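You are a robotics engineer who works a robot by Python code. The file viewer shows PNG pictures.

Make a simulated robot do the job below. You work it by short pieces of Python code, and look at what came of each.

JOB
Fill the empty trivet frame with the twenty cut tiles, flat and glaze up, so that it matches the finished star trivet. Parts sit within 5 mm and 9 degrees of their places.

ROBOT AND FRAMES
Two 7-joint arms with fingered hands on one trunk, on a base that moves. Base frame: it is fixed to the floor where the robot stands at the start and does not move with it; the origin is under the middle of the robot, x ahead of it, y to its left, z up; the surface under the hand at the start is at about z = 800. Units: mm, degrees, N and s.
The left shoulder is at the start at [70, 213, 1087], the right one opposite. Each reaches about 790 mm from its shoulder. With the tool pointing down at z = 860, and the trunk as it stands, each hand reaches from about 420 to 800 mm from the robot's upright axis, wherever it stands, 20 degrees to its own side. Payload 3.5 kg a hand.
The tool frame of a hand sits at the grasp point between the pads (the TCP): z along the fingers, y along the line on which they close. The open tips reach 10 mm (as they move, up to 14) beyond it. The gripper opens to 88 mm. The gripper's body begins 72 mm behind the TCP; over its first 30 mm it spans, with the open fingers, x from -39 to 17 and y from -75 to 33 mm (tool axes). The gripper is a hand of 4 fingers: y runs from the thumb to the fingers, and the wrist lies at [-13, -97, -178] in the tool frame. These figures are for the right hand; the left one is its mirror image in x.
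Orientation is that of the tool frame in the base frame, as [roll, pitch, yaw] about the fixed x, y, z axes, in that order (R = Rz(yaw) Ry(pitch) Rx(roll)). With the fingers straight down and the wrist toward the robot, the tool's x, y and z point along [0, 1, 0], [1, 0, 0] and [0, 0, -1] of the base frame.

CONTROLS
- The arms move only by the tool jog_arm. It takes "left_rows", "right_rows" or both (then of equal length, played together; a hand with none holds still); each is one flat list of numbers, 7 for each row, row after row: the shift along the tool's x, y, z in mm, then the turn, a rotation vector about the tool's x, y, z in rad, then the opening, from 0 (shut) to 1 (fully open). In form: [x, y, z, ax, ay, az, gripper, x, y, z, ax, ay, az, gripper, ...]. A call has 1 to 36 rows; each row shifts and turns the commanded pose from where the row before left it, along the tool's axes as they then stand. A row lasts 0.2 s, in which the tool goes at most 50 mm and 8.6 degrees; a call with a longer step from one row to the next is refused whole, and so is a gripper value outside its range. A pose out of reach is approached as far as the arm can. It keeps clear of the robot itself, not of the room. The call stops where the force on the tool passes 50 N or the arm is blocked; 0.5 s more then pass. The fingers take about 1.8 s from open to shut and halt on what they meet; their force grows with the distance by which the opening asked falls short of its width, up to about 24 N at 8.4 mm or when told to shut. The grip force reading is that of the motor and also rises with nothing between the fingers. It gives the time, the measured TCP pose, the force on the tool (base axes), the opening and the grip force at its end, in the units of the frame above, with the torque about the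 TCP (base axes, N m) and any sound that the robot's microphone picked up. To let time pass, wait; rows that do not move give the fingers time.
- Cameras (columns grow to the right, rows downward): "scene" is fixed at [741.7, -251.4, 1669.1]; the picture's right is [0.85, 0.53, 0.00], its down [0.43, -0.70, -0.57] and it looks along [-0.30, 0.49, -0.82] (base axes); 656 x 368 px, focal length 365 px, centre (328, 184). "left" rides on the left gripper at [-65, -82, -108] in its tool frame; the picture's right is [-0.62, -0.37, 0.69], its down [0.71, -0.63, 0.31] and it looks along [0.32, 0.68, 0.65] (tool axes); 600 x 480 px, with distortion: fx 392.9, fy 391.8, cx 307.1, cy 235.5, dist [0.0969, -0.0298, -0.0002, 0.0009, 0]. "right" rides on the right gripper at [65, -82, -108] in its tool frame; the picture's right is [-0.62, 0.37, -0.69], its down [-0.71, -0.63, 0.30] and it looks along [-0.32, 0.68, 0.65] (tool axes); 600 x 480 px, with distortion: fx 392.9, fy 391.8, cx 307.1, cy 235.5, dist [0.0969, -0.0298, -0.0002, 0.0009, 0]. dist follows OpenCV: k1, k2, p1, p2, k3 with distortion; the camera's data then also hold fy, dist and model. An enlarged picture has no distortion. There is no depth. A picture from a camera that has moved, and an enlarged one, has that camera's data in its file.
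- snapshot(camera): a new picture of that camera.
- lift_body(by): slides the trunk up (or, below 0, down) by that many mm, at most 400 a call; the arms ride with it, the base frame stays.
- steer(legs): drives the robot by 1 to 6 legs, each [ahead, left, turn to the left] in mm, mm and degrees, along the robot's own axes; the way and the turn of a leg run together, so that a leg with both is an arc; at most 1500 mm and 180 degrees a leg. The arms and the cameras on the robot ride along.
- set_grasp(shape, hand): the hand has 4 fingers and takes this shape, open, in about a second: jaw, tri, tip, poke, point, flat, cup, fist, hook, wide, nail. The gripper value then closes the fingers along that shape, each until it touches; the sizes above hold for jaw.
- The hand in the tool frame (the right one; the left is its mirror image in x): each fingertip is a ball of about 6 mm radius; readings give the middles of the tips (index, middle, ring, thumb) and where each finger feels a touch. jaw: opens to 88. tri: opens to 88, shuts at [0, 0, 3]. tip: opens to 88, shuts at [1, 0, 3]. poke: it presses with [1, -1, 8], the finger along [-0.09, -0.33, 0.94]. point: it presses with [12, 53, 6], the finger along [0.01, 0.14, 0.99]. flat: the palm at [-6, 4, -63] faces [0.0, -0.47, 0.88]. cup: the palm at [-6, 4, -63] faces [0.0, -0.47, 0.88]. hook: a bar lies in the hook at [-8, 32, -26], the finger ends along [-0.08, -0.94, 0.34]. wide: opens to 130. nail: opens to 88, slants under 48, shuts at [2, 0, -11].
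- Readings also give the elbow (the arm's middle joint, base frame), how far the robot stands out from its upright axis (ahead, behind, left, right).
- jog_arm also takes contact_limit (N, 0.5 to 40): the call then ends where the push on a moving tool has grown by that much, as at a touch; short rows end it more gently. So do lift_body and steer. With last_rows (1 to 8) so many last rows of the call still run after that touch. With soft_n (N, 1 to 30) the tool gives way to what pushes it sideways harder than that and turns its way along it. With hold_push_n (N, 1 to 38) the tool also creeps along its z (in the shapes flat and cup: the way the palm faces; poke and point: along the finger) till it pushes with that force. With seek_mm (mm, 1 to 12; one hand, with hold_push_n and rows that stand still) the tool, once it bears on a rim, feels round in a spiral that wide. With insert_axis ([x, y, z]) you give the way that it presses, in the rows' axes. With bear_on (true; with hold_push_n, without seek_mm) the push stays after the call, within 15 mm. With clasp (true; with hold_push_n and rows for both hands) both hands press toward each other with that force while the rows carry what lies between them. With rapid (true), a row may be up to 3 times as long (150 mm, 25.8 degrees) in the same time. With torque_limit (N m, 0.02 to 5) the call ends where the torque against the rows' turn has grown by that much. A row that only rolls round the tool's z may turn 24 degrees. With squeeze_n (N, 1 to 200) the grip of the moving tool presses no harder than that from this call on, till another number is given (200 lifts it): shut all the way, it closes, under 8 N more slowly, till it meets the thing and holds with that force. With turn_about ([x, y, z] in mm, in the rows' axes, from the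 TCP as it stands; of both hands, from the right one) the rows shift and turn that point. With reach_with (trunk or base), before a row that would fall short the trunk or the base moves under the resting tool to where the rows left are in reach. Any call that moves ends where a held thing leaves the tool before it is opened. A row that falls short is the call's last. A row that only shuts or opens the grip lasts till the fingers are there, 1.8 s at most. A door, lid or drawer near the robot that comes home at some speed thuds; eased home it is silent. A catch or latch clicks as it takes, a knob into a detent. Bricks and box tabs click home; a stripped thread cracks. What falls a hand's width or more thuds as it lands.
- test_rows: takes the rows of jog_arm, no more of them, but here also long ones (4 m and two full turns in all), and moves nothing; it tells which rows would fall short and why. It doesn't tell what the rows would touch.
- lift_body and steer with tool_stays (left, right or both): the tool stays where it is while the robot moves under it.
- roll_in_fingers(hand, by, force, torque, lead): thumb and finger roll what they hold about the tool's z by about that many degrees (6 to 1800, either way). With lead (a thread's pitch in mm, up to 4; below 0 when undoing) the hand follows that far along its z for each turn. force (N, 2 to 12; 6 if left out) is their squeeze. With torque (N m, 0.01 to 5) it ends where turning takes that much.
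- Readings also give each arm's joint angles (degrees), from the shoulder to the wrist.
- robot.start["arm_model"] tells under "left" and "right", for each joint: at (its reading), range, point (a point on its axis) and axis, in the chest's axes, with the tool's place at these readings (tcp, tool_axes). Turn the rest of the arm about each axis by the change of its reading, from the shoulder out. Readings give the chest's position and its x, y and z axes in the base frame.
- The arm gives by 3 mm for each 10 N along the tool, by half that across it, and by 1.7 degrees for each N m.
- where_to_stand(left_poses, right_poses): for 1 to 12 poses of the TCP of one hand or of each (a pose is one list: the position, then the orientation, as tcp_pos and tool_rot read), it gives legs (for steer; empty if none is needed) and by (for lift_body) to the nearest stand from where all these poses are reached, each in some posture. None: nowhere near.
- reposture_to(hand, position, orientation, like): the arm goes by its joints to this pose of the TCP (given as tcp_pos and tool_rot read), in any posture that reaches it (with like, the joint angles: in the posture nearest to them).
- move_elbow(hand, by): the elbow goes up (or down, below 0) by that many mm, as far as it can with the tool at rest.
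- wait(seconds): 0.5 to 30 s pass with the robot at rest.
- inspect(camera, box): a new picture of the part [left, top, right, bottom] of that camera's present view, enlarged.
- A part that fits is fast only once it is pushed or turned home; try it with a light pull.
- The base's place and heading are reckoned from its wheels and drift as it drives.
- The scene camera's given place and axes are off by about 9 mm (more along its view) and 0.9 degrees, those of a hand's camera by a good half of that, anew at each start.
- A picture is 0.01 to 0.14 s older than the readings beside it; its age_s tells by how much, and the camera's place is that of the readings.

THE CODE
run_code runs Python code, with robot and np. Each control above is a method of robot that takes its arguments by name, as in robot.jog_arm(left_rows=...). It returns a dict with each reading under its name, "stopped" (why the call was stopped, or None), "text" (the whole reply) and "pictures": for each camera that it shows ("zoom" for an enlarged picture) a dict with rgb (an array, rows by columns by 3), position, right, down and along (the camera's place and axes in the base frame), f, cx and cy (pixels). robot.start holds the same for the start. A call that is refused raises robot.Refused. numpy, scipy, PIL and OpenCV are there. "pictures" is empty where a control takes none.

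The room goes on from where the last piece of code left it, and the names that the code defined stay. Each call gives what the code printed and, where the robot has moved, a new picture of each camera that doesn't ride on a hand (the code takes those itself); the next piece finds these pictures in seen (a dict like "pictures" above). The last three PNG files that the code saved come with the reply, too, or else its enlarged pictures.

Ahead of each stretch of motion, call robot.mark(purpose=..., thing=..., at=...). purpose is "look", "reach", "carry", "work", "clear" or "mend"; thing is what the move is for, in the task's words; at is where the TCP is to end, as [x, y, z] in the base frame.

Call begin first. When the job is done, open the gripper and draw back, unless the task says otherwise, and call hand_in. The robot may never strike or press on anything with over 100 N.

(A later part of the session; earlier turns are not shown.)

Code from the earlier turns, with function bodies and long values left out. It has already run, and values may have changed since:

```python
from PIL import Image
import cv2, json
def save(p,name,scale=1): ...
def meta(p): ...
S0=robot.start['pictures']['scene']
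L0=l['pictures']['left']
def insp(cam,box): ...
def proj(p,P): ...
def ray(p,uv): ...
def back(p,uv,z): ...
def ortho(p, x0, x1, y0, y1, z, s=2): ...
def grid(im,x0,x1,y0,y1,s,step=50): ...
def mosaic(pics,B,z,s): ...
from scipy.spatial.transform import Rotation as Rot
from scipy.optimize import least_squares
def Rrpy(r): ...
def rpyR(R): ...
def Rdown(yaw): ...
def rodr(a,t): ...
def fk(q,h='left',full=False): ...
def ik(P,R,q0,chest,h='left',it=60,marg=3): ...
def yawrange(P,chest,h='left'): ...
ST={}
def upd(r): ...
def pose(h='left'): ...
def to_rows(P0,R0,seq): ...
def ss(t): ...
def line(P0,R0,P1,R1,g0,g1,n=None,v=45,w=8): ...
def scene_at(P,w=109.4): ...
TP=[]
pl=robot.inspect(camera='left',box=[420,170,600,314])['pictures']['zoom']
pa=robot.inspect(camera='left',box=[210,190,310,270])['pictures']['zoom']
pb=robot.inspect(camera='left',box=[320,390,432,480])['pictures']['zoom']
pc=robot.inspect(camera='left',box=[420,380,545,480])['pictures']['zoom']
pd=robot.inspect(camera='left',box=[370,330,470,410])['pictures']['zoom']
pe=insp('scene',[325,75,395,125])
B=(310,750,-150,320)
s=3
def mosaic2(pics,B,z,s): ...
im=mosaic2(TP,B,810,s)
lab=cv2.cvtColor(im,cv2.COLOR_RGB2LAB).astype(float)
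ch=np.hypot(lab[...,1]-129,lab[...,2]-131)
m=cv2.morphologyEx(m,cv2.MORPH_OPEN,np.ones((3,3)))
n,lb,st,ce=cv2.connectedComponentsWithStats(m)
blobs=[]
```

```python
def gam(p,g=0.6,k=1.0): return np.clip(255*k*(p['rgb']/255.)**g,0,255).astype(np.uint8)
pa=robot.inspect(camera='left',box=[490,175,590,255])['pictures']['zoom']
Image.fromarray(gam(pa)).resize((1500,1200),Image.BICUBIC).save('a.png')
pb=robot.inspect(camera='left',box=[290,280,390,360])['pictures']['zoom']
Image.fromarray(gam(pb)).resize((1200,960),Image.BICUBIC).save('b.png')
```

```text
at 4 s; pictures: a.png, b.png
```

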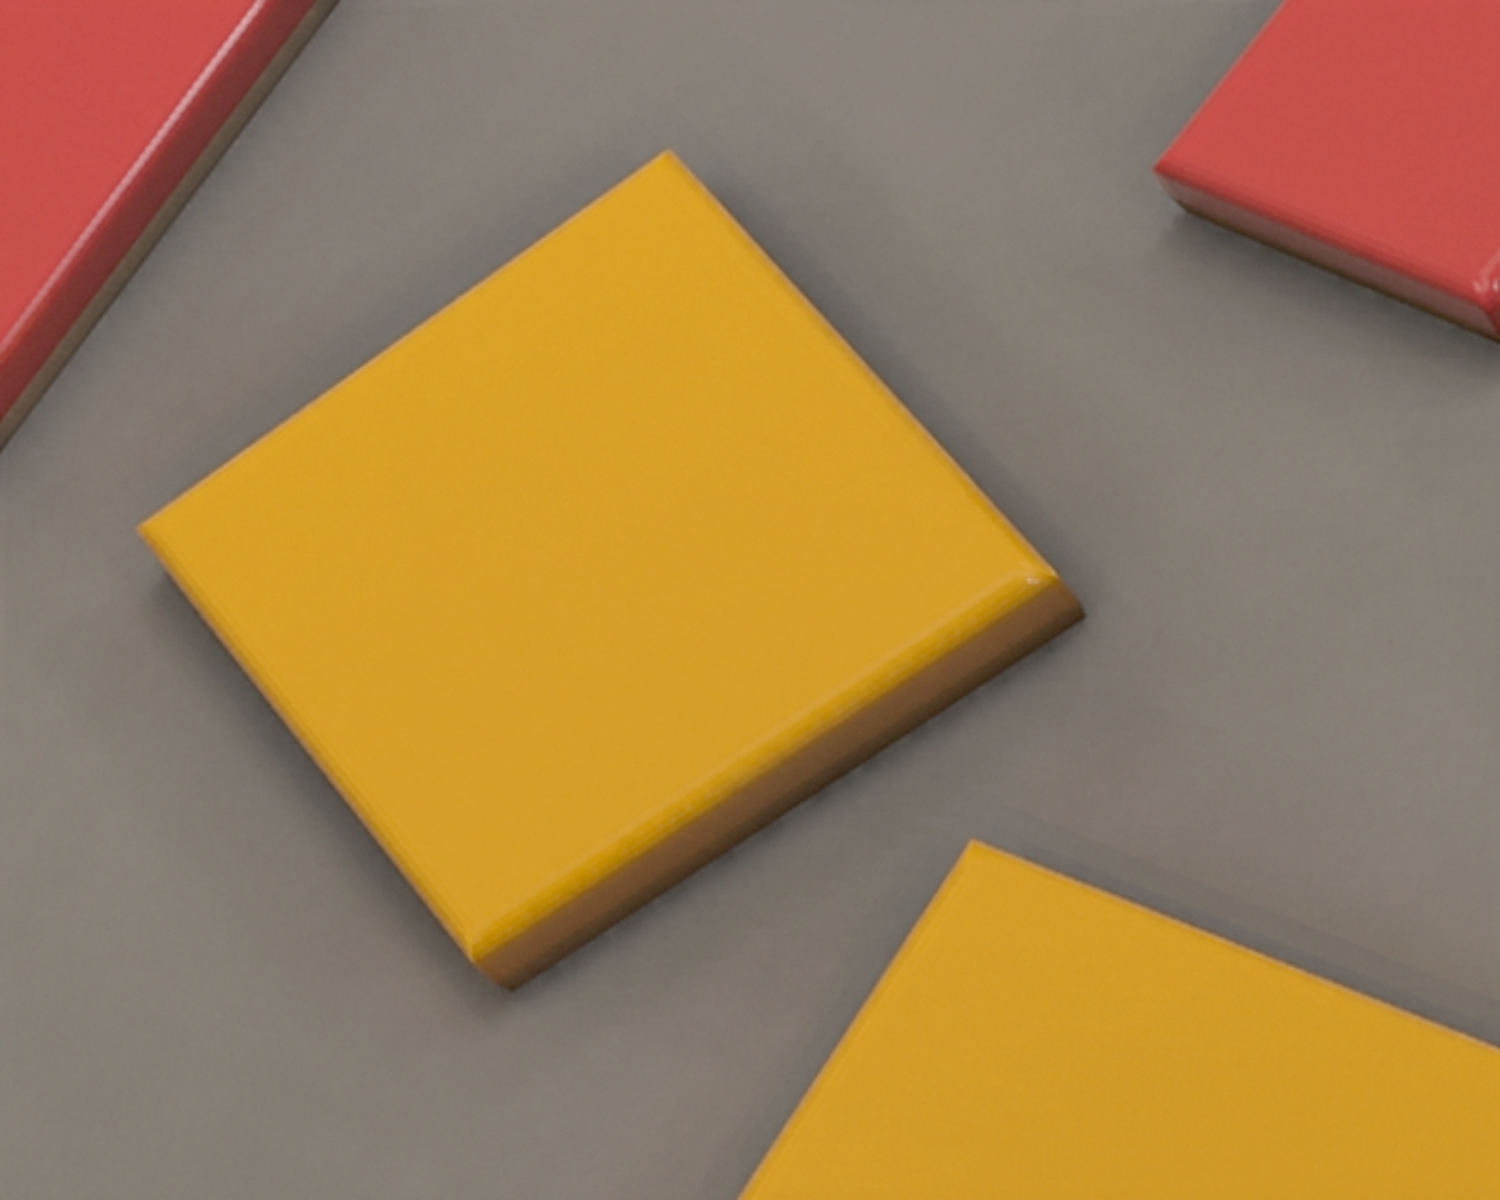

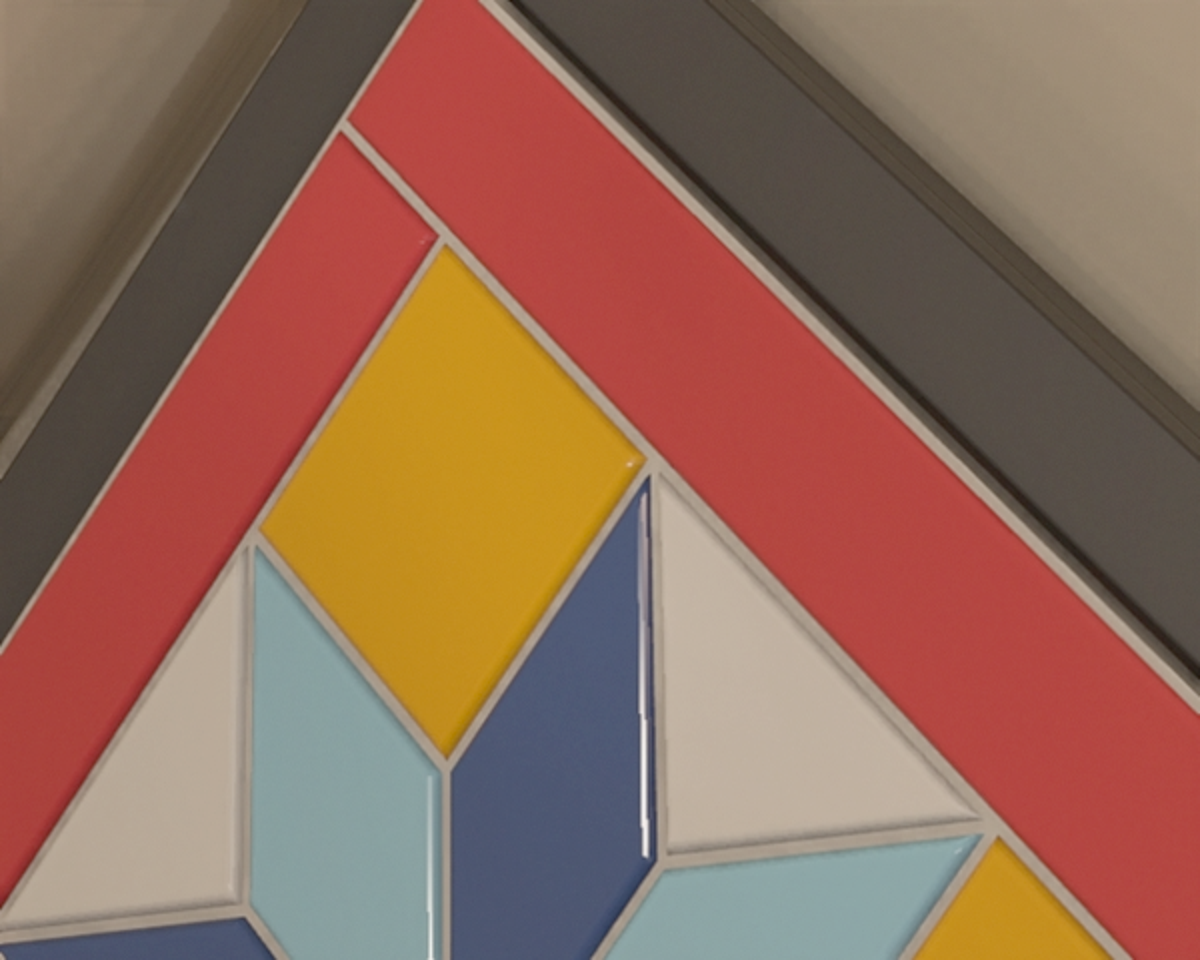

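```python
from scipy.ndimage import map_coordinates, gaussian_filter1d
SH=dict(a=40.,g=1.4,W=22.5,T=6.,rho=1.5,hn=4.5)
def inset(P,d):
    P=np.array(P,float); n=len(P); e=np.roll(P,-1,0)-P; e/=np.linalg.norm(e,axis=1)[:,None]; N=np.c_[e[:,1],-e[:,0]]
    c=(N*P).sum(1)-d
    return np.array([np.linalg.solve(np.array([N[i-1],N[i]]),[c[i-1],c[i]]) for i in range(n)])
_pc={}
def poly(kind,S=None,g=None):
    S=S or SH; a=S['a']; g=S['g'] if g is None else g; key=(kind,a,g,S['W'])
    if key in _pc: return _pc[key]
    if kind=='sq': P=np.array([[1,-1],[1,1],[-1,1],[-1,-1]])*a/2
    elif kind=='rh': c,s_=a*np.cos(np.pi/8),a*np.sin(np.pi/8); P=[[c,0],[0,s_],[-c,0],[0,-s_]]
    elif kind=='tr': h=a/2**.5; P=[[2*h/3,0],[-h/3,h],[-h/3,-h]]   # +x toward the apex
    elif kind=='st': L=a*(2+2**.5)+S['W']; P=np.array([[1,-1],[1,1],[-1,1],[-1,-1]])*[L/2,S['W']/2]
    if len(_pc)>2000: _pc.clear()
    _pc[key]=inset(P,g/2); return _pc[key]
def Rz(t): c,s_=np.cos(np.radians(t)),np.sin(np.radians(t)); return np.array([[c,-s_,0],[s_,c,0],[0,0,1.]])
def tile_edge(kind,Rt,tt,k,C,S=None,near=None):
    # returns A,B (3D), outward normal, near?, facing ; tile origin at its bottom
    S=S or SH; P=poly(kind,S); a,b=P[k],P[(k+1)%len(P)]; e=(b-a)/np.linalg.norm(b-a); n=np.array([e[1],-e[0]])
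    v=Rt.T@(C-tt)-np.r_[(a+b)/2,S['T']]; nc=v[:2]@n; zc=v[2]; q=np.hypot(nc,zc); nc/=q; zc/=q
    if near is None: near=nc>0
    if near: o,z=0,S['hn']
    else: o=-S['rho']+S['rho']*zc; z=S['T']-S['rho']+S['rho']*(-nc)
    return Rt@np.r_[a+o*n,z]+tt,Rt@np.r_[b+o*n,z]+tt,Rt@np.r_[n,0],near,nc
def camR(p): 
    M=np.c_[p['right'],p['down'],p['along']]; U,_,V=np.linalg.svd(M); return U@V
def withpose(p,C,R):
    q=dict(p); q['position']=np.array(C); q['right'],q['down'],q['along']=R[:,0],R[:,1],R[:,2]; return q
def camray(p,uv):
    return ray(withpose(p,np.zeros(3),np.eye(3)),uv)
def imgf(p):
    if 'F' not in p: p['F']=np.sqrt(p['rgb'].astype(np.float32)/255)
    return p['F']
def scan(p,A,B,N,search,mode,col=None,end=3.,step=2.5,coltol=0.16):
    # finds edge points along A-B; N = outward. mode: 'col' inside colour -> other, 'fall' bright->dark, 'rise'
    F=imgf(p); H,W=F.shape[:2]; L=np.linalg.norm(B-A); e=(B-A)/L
    ts=np.arange(end+step/2,L-end,step); 
    if len(ts)==0: return np.zeros((0,2)),np.zeros(0),np.zeros(0)
    M=A+ts[:,None]*e; uv=proj(p,M); d=proj(p,M+e)-uv; sl=np.linalg.norm(d,axis=1); ok=(sl>1e-6)&(uv[:,0]>3)&(uv[:,0]<W-3)&(uv[:,1]>3)&(uv[:,1]<H-3)
    out=[];tt=[];off=[]
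    for i in np.nonzero(ok)[0]:
        t=d[i]/sl[i]; n=np.array([t[1],-t[0]]); o=proj(p,M[i]+N)-uv[i]; sc=o@n
        if sc<0: n=-n; sc=-sc
        if sc<0.2: continue
        r=max(search*sc,2.5); pad=max(4,0.8*sc); xs=np.arange(-r-pad,r+pad+.01,0.5); ys=np.linspace(-step/2,step/2,7)*sl[i]
        G=uv[i]+xs[:,None,None]*n+ys[None,:,None]*t-0.5
        if G[...,0].min()<0 or G[...,1].min()<0 or G[...,0].max()>W-1 or G[...,1].max()>H-1: continue
        pr=np.stack([map_coordinates(F[...,c],[G[...,1],G[...,0]],order=1).mean(1) for c in range(3)],1)
        sg=max(1.5,0.3*sc); dp=gaussian_filter1d(pr,sg,axis=0,order=1,mode='nearest')*sg*2.5
        k=int(pad*2); idx=np.arange(k,len(xs)-k); kk=int(max(3,0.6*sc)*2)
        if mode=='col': gsc=np.linalg.norm(dp,axis=1)
        elif mode=='fall': gsc=-dp.sum(1)/1.73
        else: gsc=dp.sum(1)/1.73
        pk=[j for j in idx if gsc[j]>=gsc[j-1] and gsc[j]>gsc[j+1] and gsc[j]>0.025]
        best=None
        for j in pk:
            sc_=gsc[j]
            if col is not None:
                ci=pr[max(j-kk,0)]; co=pr[min(j+kk,len(xs)-1)]
                def cd(c):
                    k_=np.clip((c@col)/(col@col),0.72,1.25); return np.linalg.norm(c-k_*col)
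                if cd(ci)>coltol*0.6: continue
                if np.linalg.norm(co-col)<np.linalg.norm(ci-col): continue
            sc_*=1-0.4*(xs[j]/r)**2
            if best is None or sc_>best[0]: best=(sc_,j)
        if best is None: continue
        j=best[1]; den=gsc[j-1]-2*gsc[j]+gsc[j+1]; x=xs[j]+0.25*(gsc[j-1]-gsc[j+1])/den
        out.append(uv[i]+x*n); tt.append(ts[i]); off.append(x/sc)
    return np.array(out).reshape(-1,2),np.array(tt),np.array(off)
def linefit(tt,off,tol=0.2,maxslope=0.09,minn=3):
    n=len(tt)
    if n<minn: return None
    best=None
    idx=np.unique(np.linspace(0,n-1,min(n,14)).astype(int))
    for i in idx:
        for j in idx[idx>i]:
            s_=(off[j]-off[i])/(tt[j]-tt[i])
            if abs(s_)>maxslope: continue
            r=np.abs(off-off[i]-s_*(tt-tt[i])); sc=np.clip(1-(r/tol)**2,0,None).sum()
            if best is None or sc>best[0]: best=(sc,r<tol)
    if best is None or best[1].sum()<minn: return None
    return best[1]
def edge_obs(p,A,B,N,search,mode,col=None,tol=0.2,maxslope=0.09,**kw):
    uv,tt,off=scan(p,A,B,N,search,mode,col,**kw); m=linefit(tt,off,tol,maxslope)
    if m is None: return None
    r=camray(p,uv[m]); c=r.mean(0); U,s_,V=np.linalg.svd(r-c,full_matrices=False); sd=s_[0]/np.sqrt(len(r))
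    return dict(r=np.array([c-V[0]*sd,c+V[0]*sd]),n=int(m.sum()),uv=uv[m],off=float(off[m].mean()))
COL={'red':(160,32,31),'yel':(178,112,2),'wht':(178,164,144),'dk':(34,47,78),'lt':(103,142,146)}
def tile_obs(p,t,search=1.5,Rt=None,tt=None,**kw):
    if Rt is None: Rt=Rz(t['th']); tt=np.array([t['x'],t['y'],t['z']])
    P=poly(t['kind']); F=imgf(p); H,W=F.shape[:2]
    # own colour in this picture
    rs=np.random.RandomState(0); w=rs.dirichlet(np.ones(len(P))*0.7,300); Q=(w@P)*0.85
    uv=proj(p,np.c_[Q,np.full(len(Q),SH['T'])]@Rt.T+tt); ok=(uv[:,0]>1)&(uv[:,0]<W-1)&(uv[:,1]>1)&(uv[:,1]<H-1)
    ref=np.sqrt(np.array(COL[t['col']])/255.); col=ref
    if ok.sum()>5:
        c=F[uv[ok,1].astype(int),uv[ok,0].astype(int)]; k_=np.clip(c@ref/(ref@ref),0.85,1.2); g=np.linalg.norm(c-k_[:,None]*ref,axis=1)<0.11
        if g.sum()>5: col=np.median(c[g],0)
    out=[]
    for k in range(len(P)):
        A,B_,N,near,nc=tile_edge(t['kind'],Rt,tt,k,p['position'])
        o=edge_obs(p,A,B_,N,search,'fall' if near and nc>0.12 else 'col',col,**kw)
        if o: o.update(k=k,near=bool(near),nc=nc); out.append(o)
    return out
def rdist(C,Rc,r,A,B):
    d=r@Rc.T; e=(B-A); m=np.cross(d,e); return (m@(A-C))/np.linalg.norm(m,axis=1)
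def owt(o): return min(1,np.sqrt(o['n']/10))*(0.4 if o.get('near') else 1)
def fit_tile(t,views):
    def f(x):
        Rt=Rz(x[2]); tt=np.array([x[0],x[1],t['z']]); r=[[(x[0]-t['x'])*.01,(x[1]-t['y'])*.01,(x[2]-t['th'])*.01]]
        for p,obs in views:
            Rc=camR(p)
            for o in obs:
                A,B_,*_=tile_edge(t['kind'],Rt,tt,o['k'],p['position'],near=o['near']); r.append(rdist(p['position'],Rc,o['r'],A,B_)*owt(o))
        return np.concatenate(r)
    s_=least_squares(f,[t['x'],t['y'],t['th']],loss='soft_l1',f_scale=0.2)
    return s_.x,s_.fun[3:]
def draw(p,tiles,obs=(),scale=2,g=0.7):
    im=cv2.resize(gam(p,g),None,fx=scale,fy=scale,interpolation=cv2.INTER_CUBIC)
    for t in tiles:
        Rt=t.get('R',None); tt=t.get('t',None)
        if Rt is None: Rt=Rz(t['th']); tt=np.array([t['x'],t['y'],t['z']])
        for k in range(len(poly(t['kind']))):
            A,B_,*_=tile_edge(t['kind'],Rt,tt,k,p['position']); uv=proj(p,np.linspace(A,B_,8))
            if np.abs(uv).max()<5000: cv2.polylines(im,[(uv*scale*16-8).astype(np.int32)],False,(0,255,0),1,cv2.LINE_AA,4)
    for o in obs:
        for u in o['uv']: cv2.circle(im,tuple((u*scale*16-8).astype(int)),24,(255,0,255),-1,cv2.LINE_AA,4)
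    return im
TL={}
names=['s0','s1','s2','d3','s4','q5','t6','q7','q8','t9','t10','q11','t12','d13','l14','l15','d16','l17','d18','l19']
ths=[103.6,101.7,103,122,101.6,-9,11,16,9.5,102.8,15.9,10.5,10.8,105.3,102.7,104.2,98.3,103.6,98.4,98.7]
for nm,b,th in zip(names,blobs,ths):
    kind,col={'s':('st','red'),'q':('sq','yel'),'t':('tr','wht'),'d':('rh','dk'),'l':('rh','lt')}[nm[0]]
    TL[nm]=dict(name=nm,kind=kind,col=col,x=float(b['c'][0]),y=float(b['c'][1]),th=th,z=805.)
for nm,t in TL.items():
    for sr in (3,1.2):
        v=[(p,tile_obs(p,t,sr)) for p in TP]; x,r=fit_tile(t,v); t['x'],t['y'],t['th']=x
    print(nm,x.round(2),len(r),np.round(np.sqrt((r**2).mean()),2) if len(r) else None)
for nm,i in (('a.png',2),('b.png',5)):
    Image.fromarray(draw(TP[i],TL.values(),[o for t in TL.values() for o in tile_obs(TP[i],t,1.2)])).save(nm)
```

```text
s0 [682.19  24.36 103.62] 14 0.08
s1 [644.01 201.66 101.64] 16 0.08
s2 [637.98  14.27 103.03] 12 0.01
d3 [597.27 -44.14 121.21] 32 0.18
s4 [588.21  96.65 101.55] 12 0.02
q5 [589.11 213.57  -9.25] 10 0.04
t6 [541.9  124.89  11.03] 10 0.07
q7 [533.27 225.05  16.94] 6 0.22
q8 [534.31 -53.37  10.2 ] 14 0.13
t9 [522.79 173.07 103.15] 20 0.02
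t10 [515.62  16.73  14.82] 20 0.08
q11 [495.86 124.56  10.39] 18 0.06
t12 [480.81 -70.51  10.84] 8 0.12
d13 [463.16  25.09 105.8 ] 12 0.12
l14 [444.22 114.07 103.23] 20 0.07
l15 [430.77 -75.05 104.09] 12 0.11
d16 [425.04 203.    97.44] 16 0.1
l17 [411.65  13.93 103.57] 12 0.11
d18 [392.37 102.87  98.  ] 16 0.05
l19 [373.18 192.41  98.65] 8 0.1
at 4 s; pictures: a.png, b.png
```

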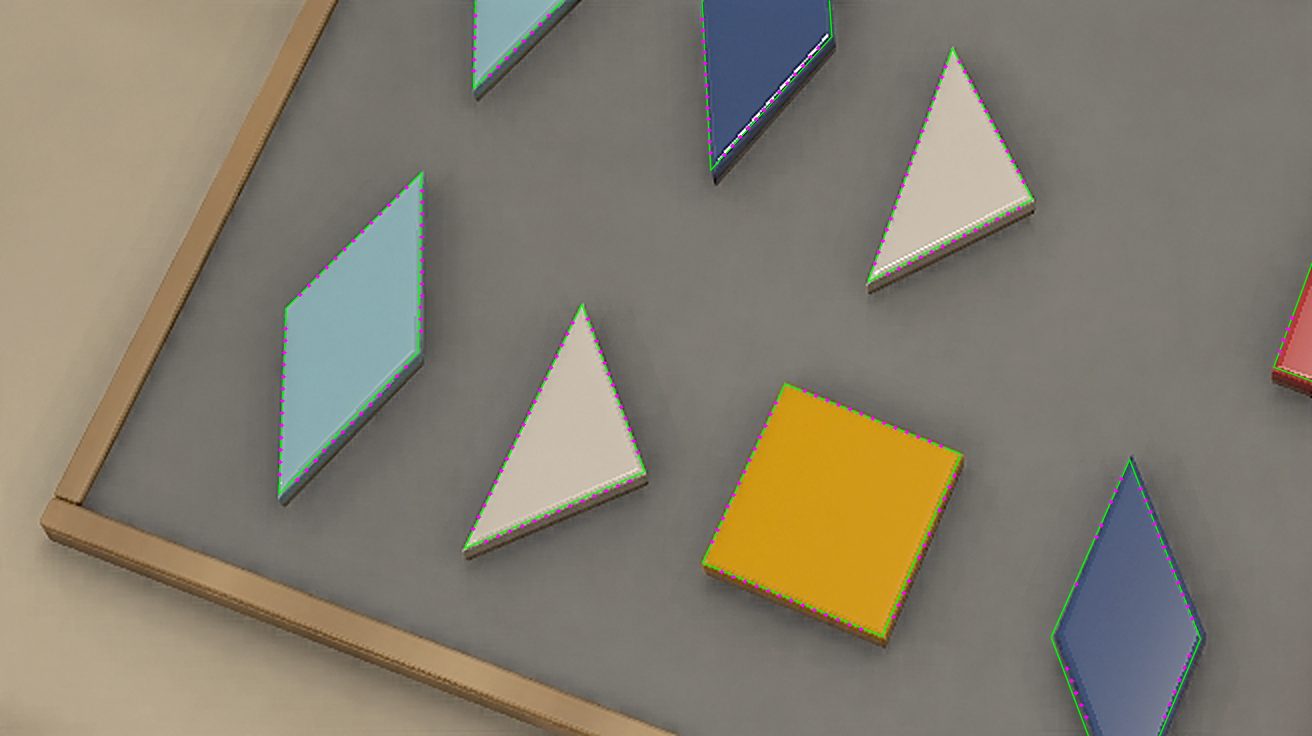

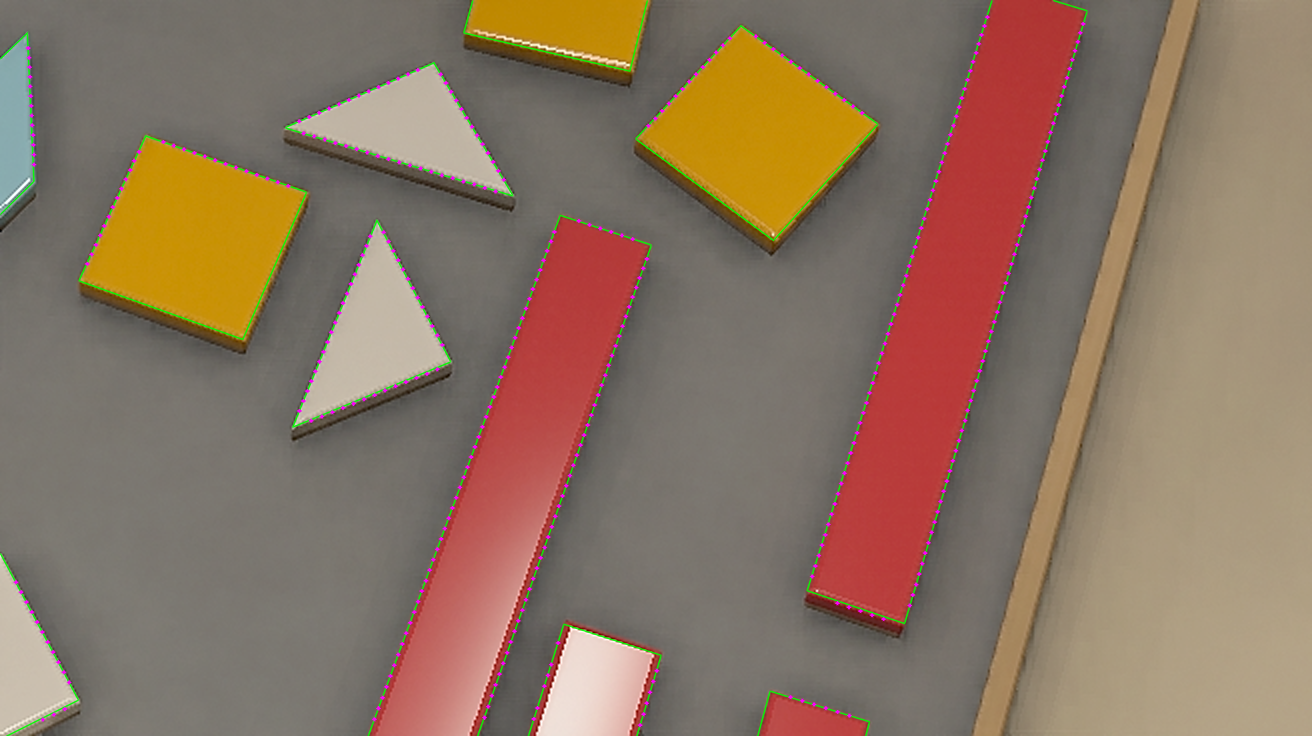

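```python
import time
VIEWS=[]
def hview(tag='',n=3,boxes=None):
    P,R=pose(); t0=time.time()
    s_=robot.snapshot(camera='left'); full=s_['pictures']['left']
    if boxes is None:
        w,h=600/n*1.12,480/n*1.12
        boxes=[[ (600-w)*i/(n-1),(480-h)*j/(n-1),(600-w)*i/(n-1)+w,(480-h)*j/(n-1)+h] for i in range(n) for j in range(n) if not (i==0 and j>0)]
    zs=[insp('left',[float(x) for x in b]) for b in boxes]
    v=dict(tag=tag,P=P,R=R,full=full,zs=zs,C=full['position'].copy(),Rc=camR(full),tips=np.array(ST['left_fingertips']),gap=ST['left_finger_gap'],q=ST['left_joint angles'])
    VIEWS.append(v); return v
t0=time.time(); v=hview('start'); print(time.time()-t0)
print([ (z['position'],z['f']) for z in v['zs']][:3])
for P,R,p in [(np.array(robot.start['left_tcp_pos']),Rrpy(robot.start['left_tool_rot']),L0),(v['P'],v['R'],v['full'])]:
    print(R.T@(p['position']-P),(R.T@camR(p)).T.round(4).tolist())
def test_to(wps):
    P,R=pose(); seq=[]
    for w in wps: seq.append((np.array(w[:3],float),Rdown(w[3]),0.4))
    return robot.test_rows(left_rows=to_rows(P,R,seq))['text'].split('\n')[0:3]
for w in [(695,29,806,13.6),(547,-48,806,10),(494,-65,806,11),(443,-70,806,-8.5),(610,-39,806,8.7),(385,197,806,-14),(385,197,806,31),(405,108,806,-14.5),(280,425,815,11),(370,365,815,-79),(340,520,815,-79),(300,385,815,-34),(300,385,815,11)]:
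    print(w,test_to([(w[0],w[1],880,w[3]),w]))
```

```text
5.796155691146851
[(array([ 403.5,  241.1, 1194.3]), 1076.7), (array([ 403.5,  241.1, 1194.3]), 1062.3), (array([ 403.5,  241.1, 1194.3]), 1051.7)]
[ -63.6094875   -82.2        -109.21118578] [[-0.6206, -0.3698, 0.6914], [0.7149, -0.6291, 0.3052], [0.3221, 0.6837, 0.6548]]
[ -65.51122994  -81.6        -108.21450343] [[-0.6207, -0.3701, 0.6912], [0.7141, -0.6308, 0.3035], [0.3237, 0.682, 0.6558]]
(695, 29, 806, 13.6) ['every row is in reach', 'left fingertips at the last pose, as now bent (base frame): [[742.0, 39.0, 805.0], [690.0, 36.0, 843.0], [684.0, 48.0, 851.0], [646.0, 17.0, 806.0]]']
(547, -48, 806, 10) ["left hand would fall short: row 1 (row 1: the arm would meet the robot's body; short by 45.0 mm and 1.0 degrees; another posture of the arm reaches the last pose; with reach_with the robot looks for a place from which the rows are in reach)", 'left fingertips at the last pose, as now bent (base frame): [[595.0, -41.0, 805.0], [542.0, -41.0, 843.0], [537.0, -28.0, 851.0], [497.0, -57.0, 806.0]]']
(494, -65, 806, 11) ["left hand would fall short: row 1 (row 1: the arm would meet the robot's body; short by 118.0 mm and 3.0 degrees; another posture of the arm reaches the last pose; with reach_with the robot looks for a place from which the rows are in reach)", 'left fingertips at the last pose, as now bent (base frame): [[542.0, -57.0, 805.0], [489.0, -58.0, 843.0], [484.0, -46.0, 851.0], [444.0, -75.0, 806.0]]']
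(443, -70, 806, -8.5) ["left hand would fall short: row 1, 2 (row 1: the arm would meet the robot's body; short by 300.0 mm and 6.0 degrees; another posture of the arm reaches the last pose; with reach_with the robot looks for a place from which the rows are in reach)", 'left fingertips at the last pose, as now bent (base frame): [[491.0, -78.0, 805.0], [441.0, -62.0, 843.0], [440.0, -48.0, 851.0], [393.0, -63.0, 806.0]]']
(610, -39, 806, 8.7) ['every row is in reach', 'left fingertips at the last pose, as now bent (base frame): [[658.0, -33.0, 805.0], [605.0, -32.0, 843.0], [600.0, -19.0, 851.0], [560.0, -47.0, 806.0]]']
(385, 197, 806, -14) ['left hand would fall short: row 1 (row 1: joint 4 at its end (1 is at the shoulder); short by 22.0 mm and 1.0 degrees; another posture of the arm reaches the last pose; with reach_with the robot looks for a place from which the rows are in reach)', 'left fingertips at the last pose, as now bent (base frame): [[432.0, 184.0, 805.0], [384.0, 206.0, 843.0], [384.0, 219.0, 851.0], [336.0, 209.0, 806.0]]']
(385, 197, 806, 31) ['every row is in reach', 'left fingertips at the last pose, as now bent (base frame): [[427.0, 221.0, 805.0], [378.0, 202.0, 843.0], [369.0, 212.0, 851.0], [342.0, 171.0, 806.0]]']
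(405, 108, 806, -14.5) ['every row is in reach', 'left fingertips at the last pose, as now bent (base frame): [[452.0, 95.0, 805.0], [404.0, 117.0, 843.0], [404.0, 130.0, 851.0], [356.0, 120.0, 806.0]]']
(280, 425, 815, 11) ['every row is in reach', 'left fingertips at the last pose, as now bent (base frame): [[328.0, 433.0, 813.0], [275.0, 432.0, 851.0], [270.0, 445.0, 859.0], [231.0, 415.0, 814.0]]']
(370, 365, 815, -79) ['every row is in reach', 'left fingertips at the last pose, as now bent (base frame): [[378.0, 317.0, 813.0], [377.0, 370.0, 851.0], [389.0, 375.0, 859.0], [360.0, 414.0, 814.0]]']
(340, 520, 815, -79) ['every row is in reach', 'left fingertips at the last pose, as now bent (base frame): [[348.0, 472.0, 813.0], [347.0, 525.0, 851.0], [359.0, 530.0, 859.0], [330.0, 569.0, 814.0]]']
(300, 385, 815, -34) ['every row is in reach', 'left fingertips at the last pose, as now bent (base frame): [[340.0, 357.0, 813.0], [302.0, 393.0, 851.0], [306.0, 406.0, 859.0], [258.0, 413.0, 814.0]]']
(300, 385, 815, 11) ['left hand would fall short: row 1, 2 (row 1: joint 4 at its end (1 is at the shoulder); short by 72.0 mm and 3.0 degrees; the last pose is in reach with the trunk moved by 50.0 mm; with reach_with the robot looks for a place from which the rows are in reach)', 'left fingertips at the last pose, as now bent (base frame): [[348.0, 393.0, 813.0], [295.0, 392.0, 851.0], [290.0, 405.0, 859.0], [251.0, 375.0, 814.0]]']
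at 4 s; pictures: scene, 043_zoom.png, 044_zoom.png, 045_zoom.png
```

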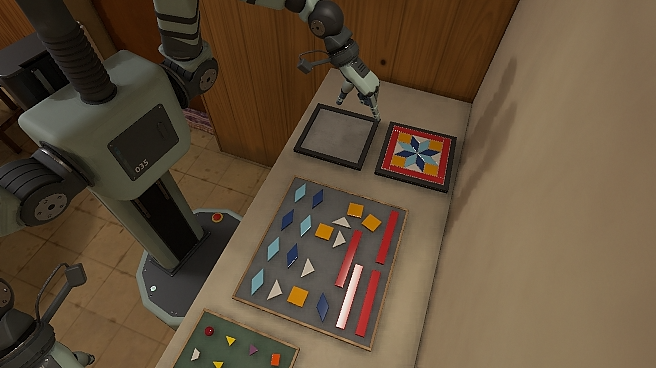

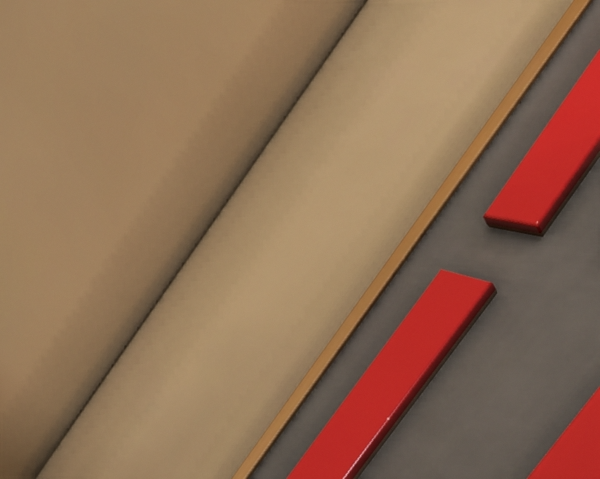

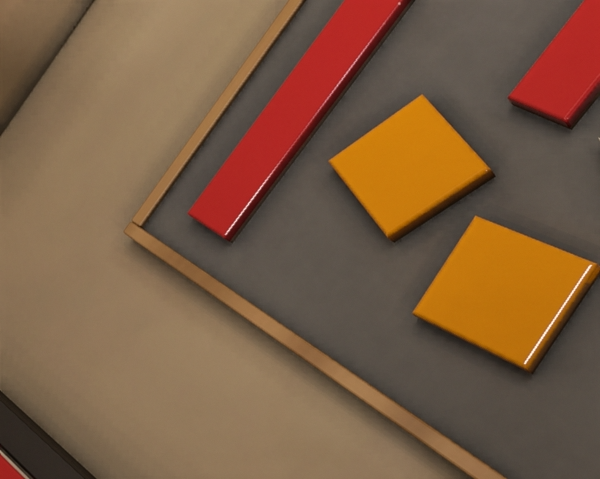

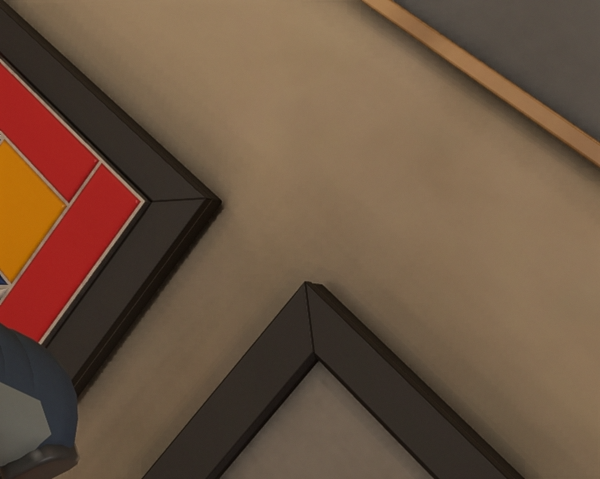

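```python
Image.new('RGB',(8,8)).save('a.png')
FC=np.array([362,440.]); fh=11
def fp(u,v,yaw): 
    q=FC+Rz(fh)[:2,:2]@[u,v]; return (q[0],q[1],818,yaw)
seqs=[[(695,29,806,13.6),fp(79,11,11),(651,19,806,13),fp(-79,-11,11),(601,101,806,11.5),fp(11,-79,-79)],
      [(657,206,806,11.6),fp(-11,79,-79),(547,-48,806,10),fp(-48,-48,11),(494,-65,806,11),fp(0,-58,101)],
      [(657,206,806,11.6),fp(-48,48,11),(443,-70,806,-8.5),fp(-34,-14,-79),(385,197,806,-14),fp(14,-34,-34),(536,178,806,-77),fp(58,0,11)],
      [(657,206,806,11.6),fp(-58,0,11),(424,19,806,-9),fp(-34,14,56),(405,108,806,-14.5),fp(-14,-34,11),(610,-39,806,8.7),fp(0,58,-79)]]
import re
def testseq(sq,sh):
    P,R=pose(); seq=[]
    for w in sq:
        seq.append((np.array([w[0],w[1],w[2]+30.])-sh,Rdown(w[3]),0.4)); seq.append((np.array(w[:3],float)-sh,Rdown(w[3]),0.4)); seq.append((np.array([w[0],w[1],w[2]+30.])-sh,Rdown(w[3]),0.4))
    try: t=robot.test_rows(left_rows=to_rows(P,R,seq))['text'].split('\n')[0]
    except robot.Refused as e: t=str(e)
    return t[:150].replace('left hand would fall short','')
for sh in [(0,0,0),(0,0,70),(0,-100,0),(0,-100,70),(0,-100,130),(20,-160,70),(20,-160,130)]:
    print(sh)
    for sq in seqs: print('   ',testseq(sq,np.array(sh,float)))
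```

```text
(0, 0, 0)
    : row 10, 13 (row 10: joint 4 at its end (1 is at the shoulder); short by 118.0 mm and 0.0 degrees; another posture of the a
    : row 7, 10, 11, 12, 13 (row 7: the arm would meet the robot's body; short by 20.0 mm and 3.0 degrees; another posture of th
    : row 7, 8, 9, 10 (row 7: joint 4 at its end (1 is at the shoulder); short by 455.0 mm and 16.0 degrees; another posture of 
    : row 7, 8, 9, 10, 13, 14, 15, 16 (row 7: joint 4 at its end (1 is at the shoulder); short by 384.0 mm and 18.0 degrees; ano
(0, 0, 70)
    every row is in reach
    every row is in reach
    : row 7 (row 7: the arm would meet the robot's body; short by 277.0 mm and 9.0 degrees; another posture of the arm reaches t
    : row 7 (row 7: the arm would meet the robot's body; short by 222.0 mm and 11.0 degrees; another posture of the arm reaches 
(0, -100, 0)
    every row is in reach
    every row is in reach
    : row 7 (row 7: the arm would meet the robot's body; short by 223.0 mm and 7.0 degrees; another posture of the arm reaches t
    : row 7 (row 7: the arm would meet the robot's body; short by 154.0 mm and 8.0 degrees; another posture of the arm reaches t
(0, -100, 70)
    every row is in reach
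    every row is in reach
    every row is in reach
    every row is in reach
(0, -100, 130)
    every row is in reach
    : row 4, 5, 6 (row 4: the arm is stretched; short by 6.0 mm and 1.0 degrees; another posture of the arm reaches the last pos
    every row is in reach
    : row 23 (row 23: the arm is stretched; short by 11.0 mm and 0.0 degrees; another posture of the arm reaches the last pose; 
(20, -160, 70)
    every row is in reach
    : row 4, 5, 6 (row 4: the arm is stretched; short by 62.0 mm and 12.0 degrees; another posture of the arm reaches the last p
    every row is in reach
    : row 22, 23, 24 (row 22: the arm is stretched; short by 29.0 mm and 4.0 degrees; no clear posture reaches the last pose fro
(20, -160, 130)
    every row is in reach
    : row 4, 5, 6, 7 (row 4: the arm is stretched; short by 92.0 mm and 18.0 degrees; another posture of the arm reaches the las
    every row is in reach
    : row 22, 23, 24 (row 22: the arm is stretched; short by 53.0 mm and 7.0 degrees; no clear posture reaches the last pose fro
at 4 s; pictures: scene, a.png
```

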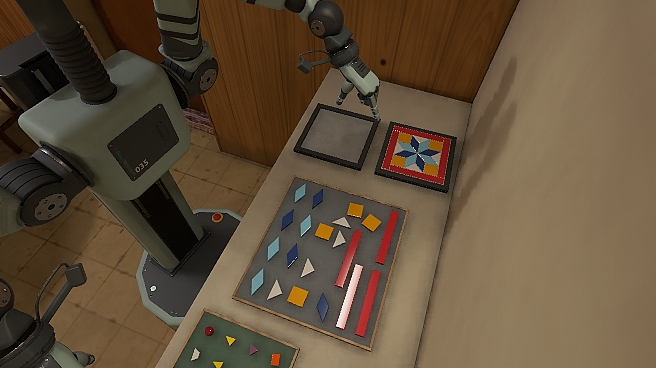

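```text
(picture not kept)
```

```python
r=robot.snapshot(camera='right')['pictures']['right']
z=insp('scene',[0,170,352,368])
Image.fromarray(np.hstack([gam(r,0.7)[:,:],np.pad(gam(z,0.7),((0,112),(0,0),(0,0)))])).save('a.png')
```

```text
at 4 s; pictures: a.png
```

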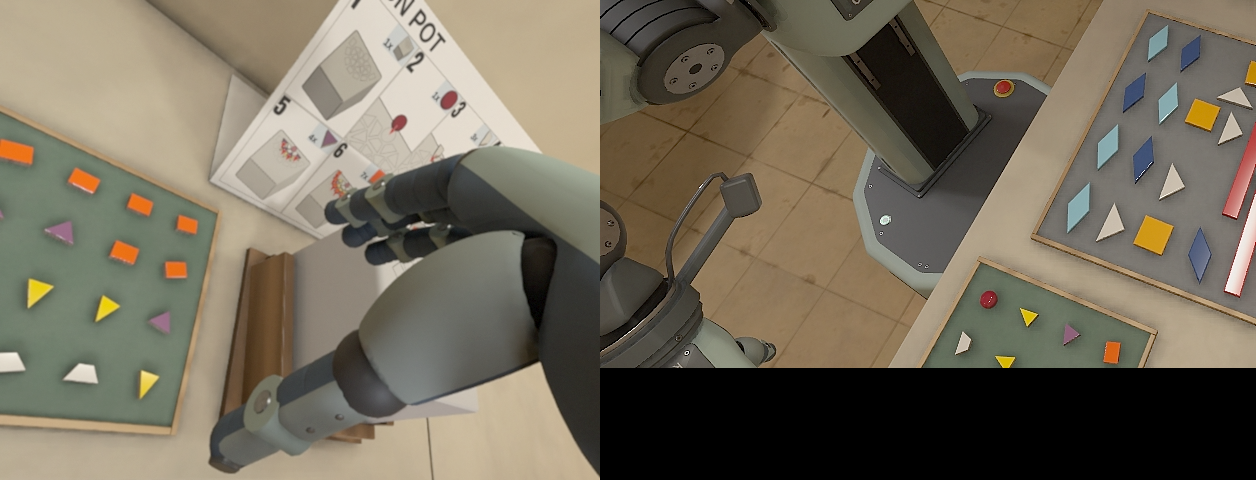

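```python
robot.mark(purpose='reach',thing='first red border strip',at=[695,29,806])
r=upd(robot.lift_body(by=70)); print(r['stopped'])
r=upd(robot.steer(legs=[[0,-100,0]])); print(r['stopped'],ST['robot x, y, heading'],ST['chest position'],ST['left_tcp_pos'],ST['left_tool_rot'])
VIEWS.clear()
v=hview('afterstep')
def brief(r=None,h='left'):
    print('t',ST['clock'],'stop',ST['stopped'],'P',ST[h+'_tcp_pos'],'rot',ST[h+'_tool_rot'],'F',ST[h+'_ft_force'],'gap',ST[h+'_finger_gap'],'gf',ST[h+'_gripper_force'],'tips',ST[h+'_fingertips'][0],ST[h+'_fingertips'][3],'q',ST[h+'_joint angles'])
    if r is not None:
        for l in r['text'].split('\n'):
            if not re.match(r'(clock|left_tcp|left_tool|left_ft|left_wrist|left_finger_gap|left_fingertips|left_gripper|left_shape|left_joint|left_elbow|right|trunk|robot x|stands|chest|left joints allow)',l): print('   >',l)
def jog(seq,start=None,**kw):
    P,R=start if start is not None else pose()
    r=upd(robot.jog_arm(left_rows=to_rows(P,R,seq),**kw)); brief(r); return r
P,R=pose()
r=jog(line(P,R,[600,110,950],Rdown(8),1,0.36))
v=hview('in1'); save(v['full'],'a.png',1.3)
```

```text
None
None [0.7, -102.2, 0.1] [4.8, -100.1, 1153.9] [485.7, 206.2, 1157.2] [180.0, -0.2, 90.0]
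t 9.9 stop None P [599.2, 111.9, 951.1] rot [-180.0, 0.1, 97.9] F [-0.4, 0.5, 0.7] gap 31.0 gf 0.2 tips [-1.3, 22.5, -9.9] [-1.0, -21.8, -11.8] q [134.3, -11.6, -12.1, 97.8, -9.0, -0.5, 16.2]
at 10 s; pictures: scene, a.png
```

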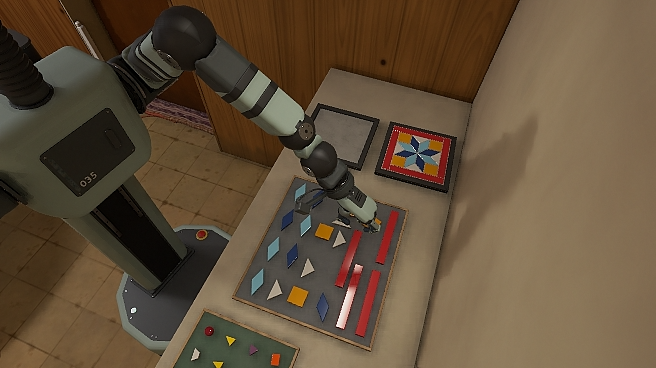

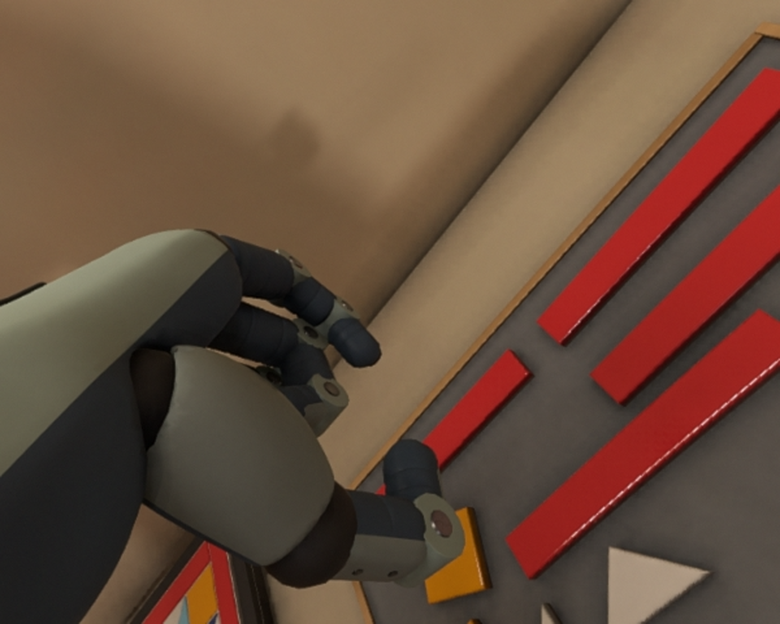

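```python
def rv(x): return Rot.from_rotvec(np.radians(x)).as_matrix()
M0t=np.array([-65.,-82,-108]); M0R=Rot.from_matrix([v['R'].T@v['Rc'] for v in VIEWS]+[Rrpy(robot.start['left_tool_rot']).T@camR(L0)]).mean().as_matrix()
for v in VIEWS: print(v['R'].T@(v['C']-v['P']),np.degrees(Rot.from_matrix(M0R.T@v['R'].T@v['Rc']).as_rotvec()))
CAL=dict(s=np.zeros(6),m=np.zeros(6),zt=805.)
SC0=S0['position'].copy(); SR0=camR(S0)
def scam(cs=None):
    cs=CAL['s'] if cs is None else cs; return SC0+cs[:3],rv(cs[3:])@SR0
def sp(p): imgf(p); return withpose(p,*scam())
def tool_of(v,d=None):
    d=v.get('d',np.zeros(6)) if d is None else d; return v['P']+d[:3],rv(d[3:])@v['R']
def hcam(v,cm=None,d=None):
    cm=CAL['m'] if cm is None else cm; P,R=tool_of(v,d); return P+R@(M0t+cm[:3]),R@rv(cm[3:])@M0R
def hp(v,p): imgf(p); return withpose(p,*hcam(v))
# coarse offset of each hand view against the scene map
def chroma(im):
    f=im.astype(np.float32)+8; s_=f.sum(-1); return np.clip((f[...,0]-f[...,2])/s_*2,-1,1)+np.clip((f[...,0]-f[...,1])/s_*2,-1,1)
Bc=(480,740,-90,290)
ref=chroma(mosaic2(TP,Bc,810,1))
for v in VIEWS:
    im=ortho(hp(v,v['full']),*Bc,810,1); m=cv2.erode((im.sum(-1)>0).astype(np.uint8),np.ones((5,5)))>0; c=chroma(im); best=[]
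    for dx in range(-25,26):
        for dy in range(-25,26):
            r_=np.roll(ref,(-dx,-dy),(0,1)); best.append((np.mean(np.abs(r_-c)[m]),dx,dy))
    print(v['tag'],min(best),m.sum())
a=gam(insp('scene',[335,195,400,245]),0.6)
b=gam(insp('left',[230,220,410,420]),0.6)
Image.fromarray(np.hstack([np.pad(a,((0,b.shape[0]-a.shape[0]),(0,0),(0,0))),b])).save('a.png')
```

```text
[ -63.72541165  -82.9        -107.42309766] [ 0.02176424 -0.06740425 -0.06827976]
[ -64.1556388   -81.0610453  -108.78819304] [-0.10864251  0.00687751  0.04675933]
afterstep (np.float32(0.20510963), 8, 9) 59912
in1 (np.float32(0.31118947), 9, 8) 51272
at 10 s; pictures: a.png
```

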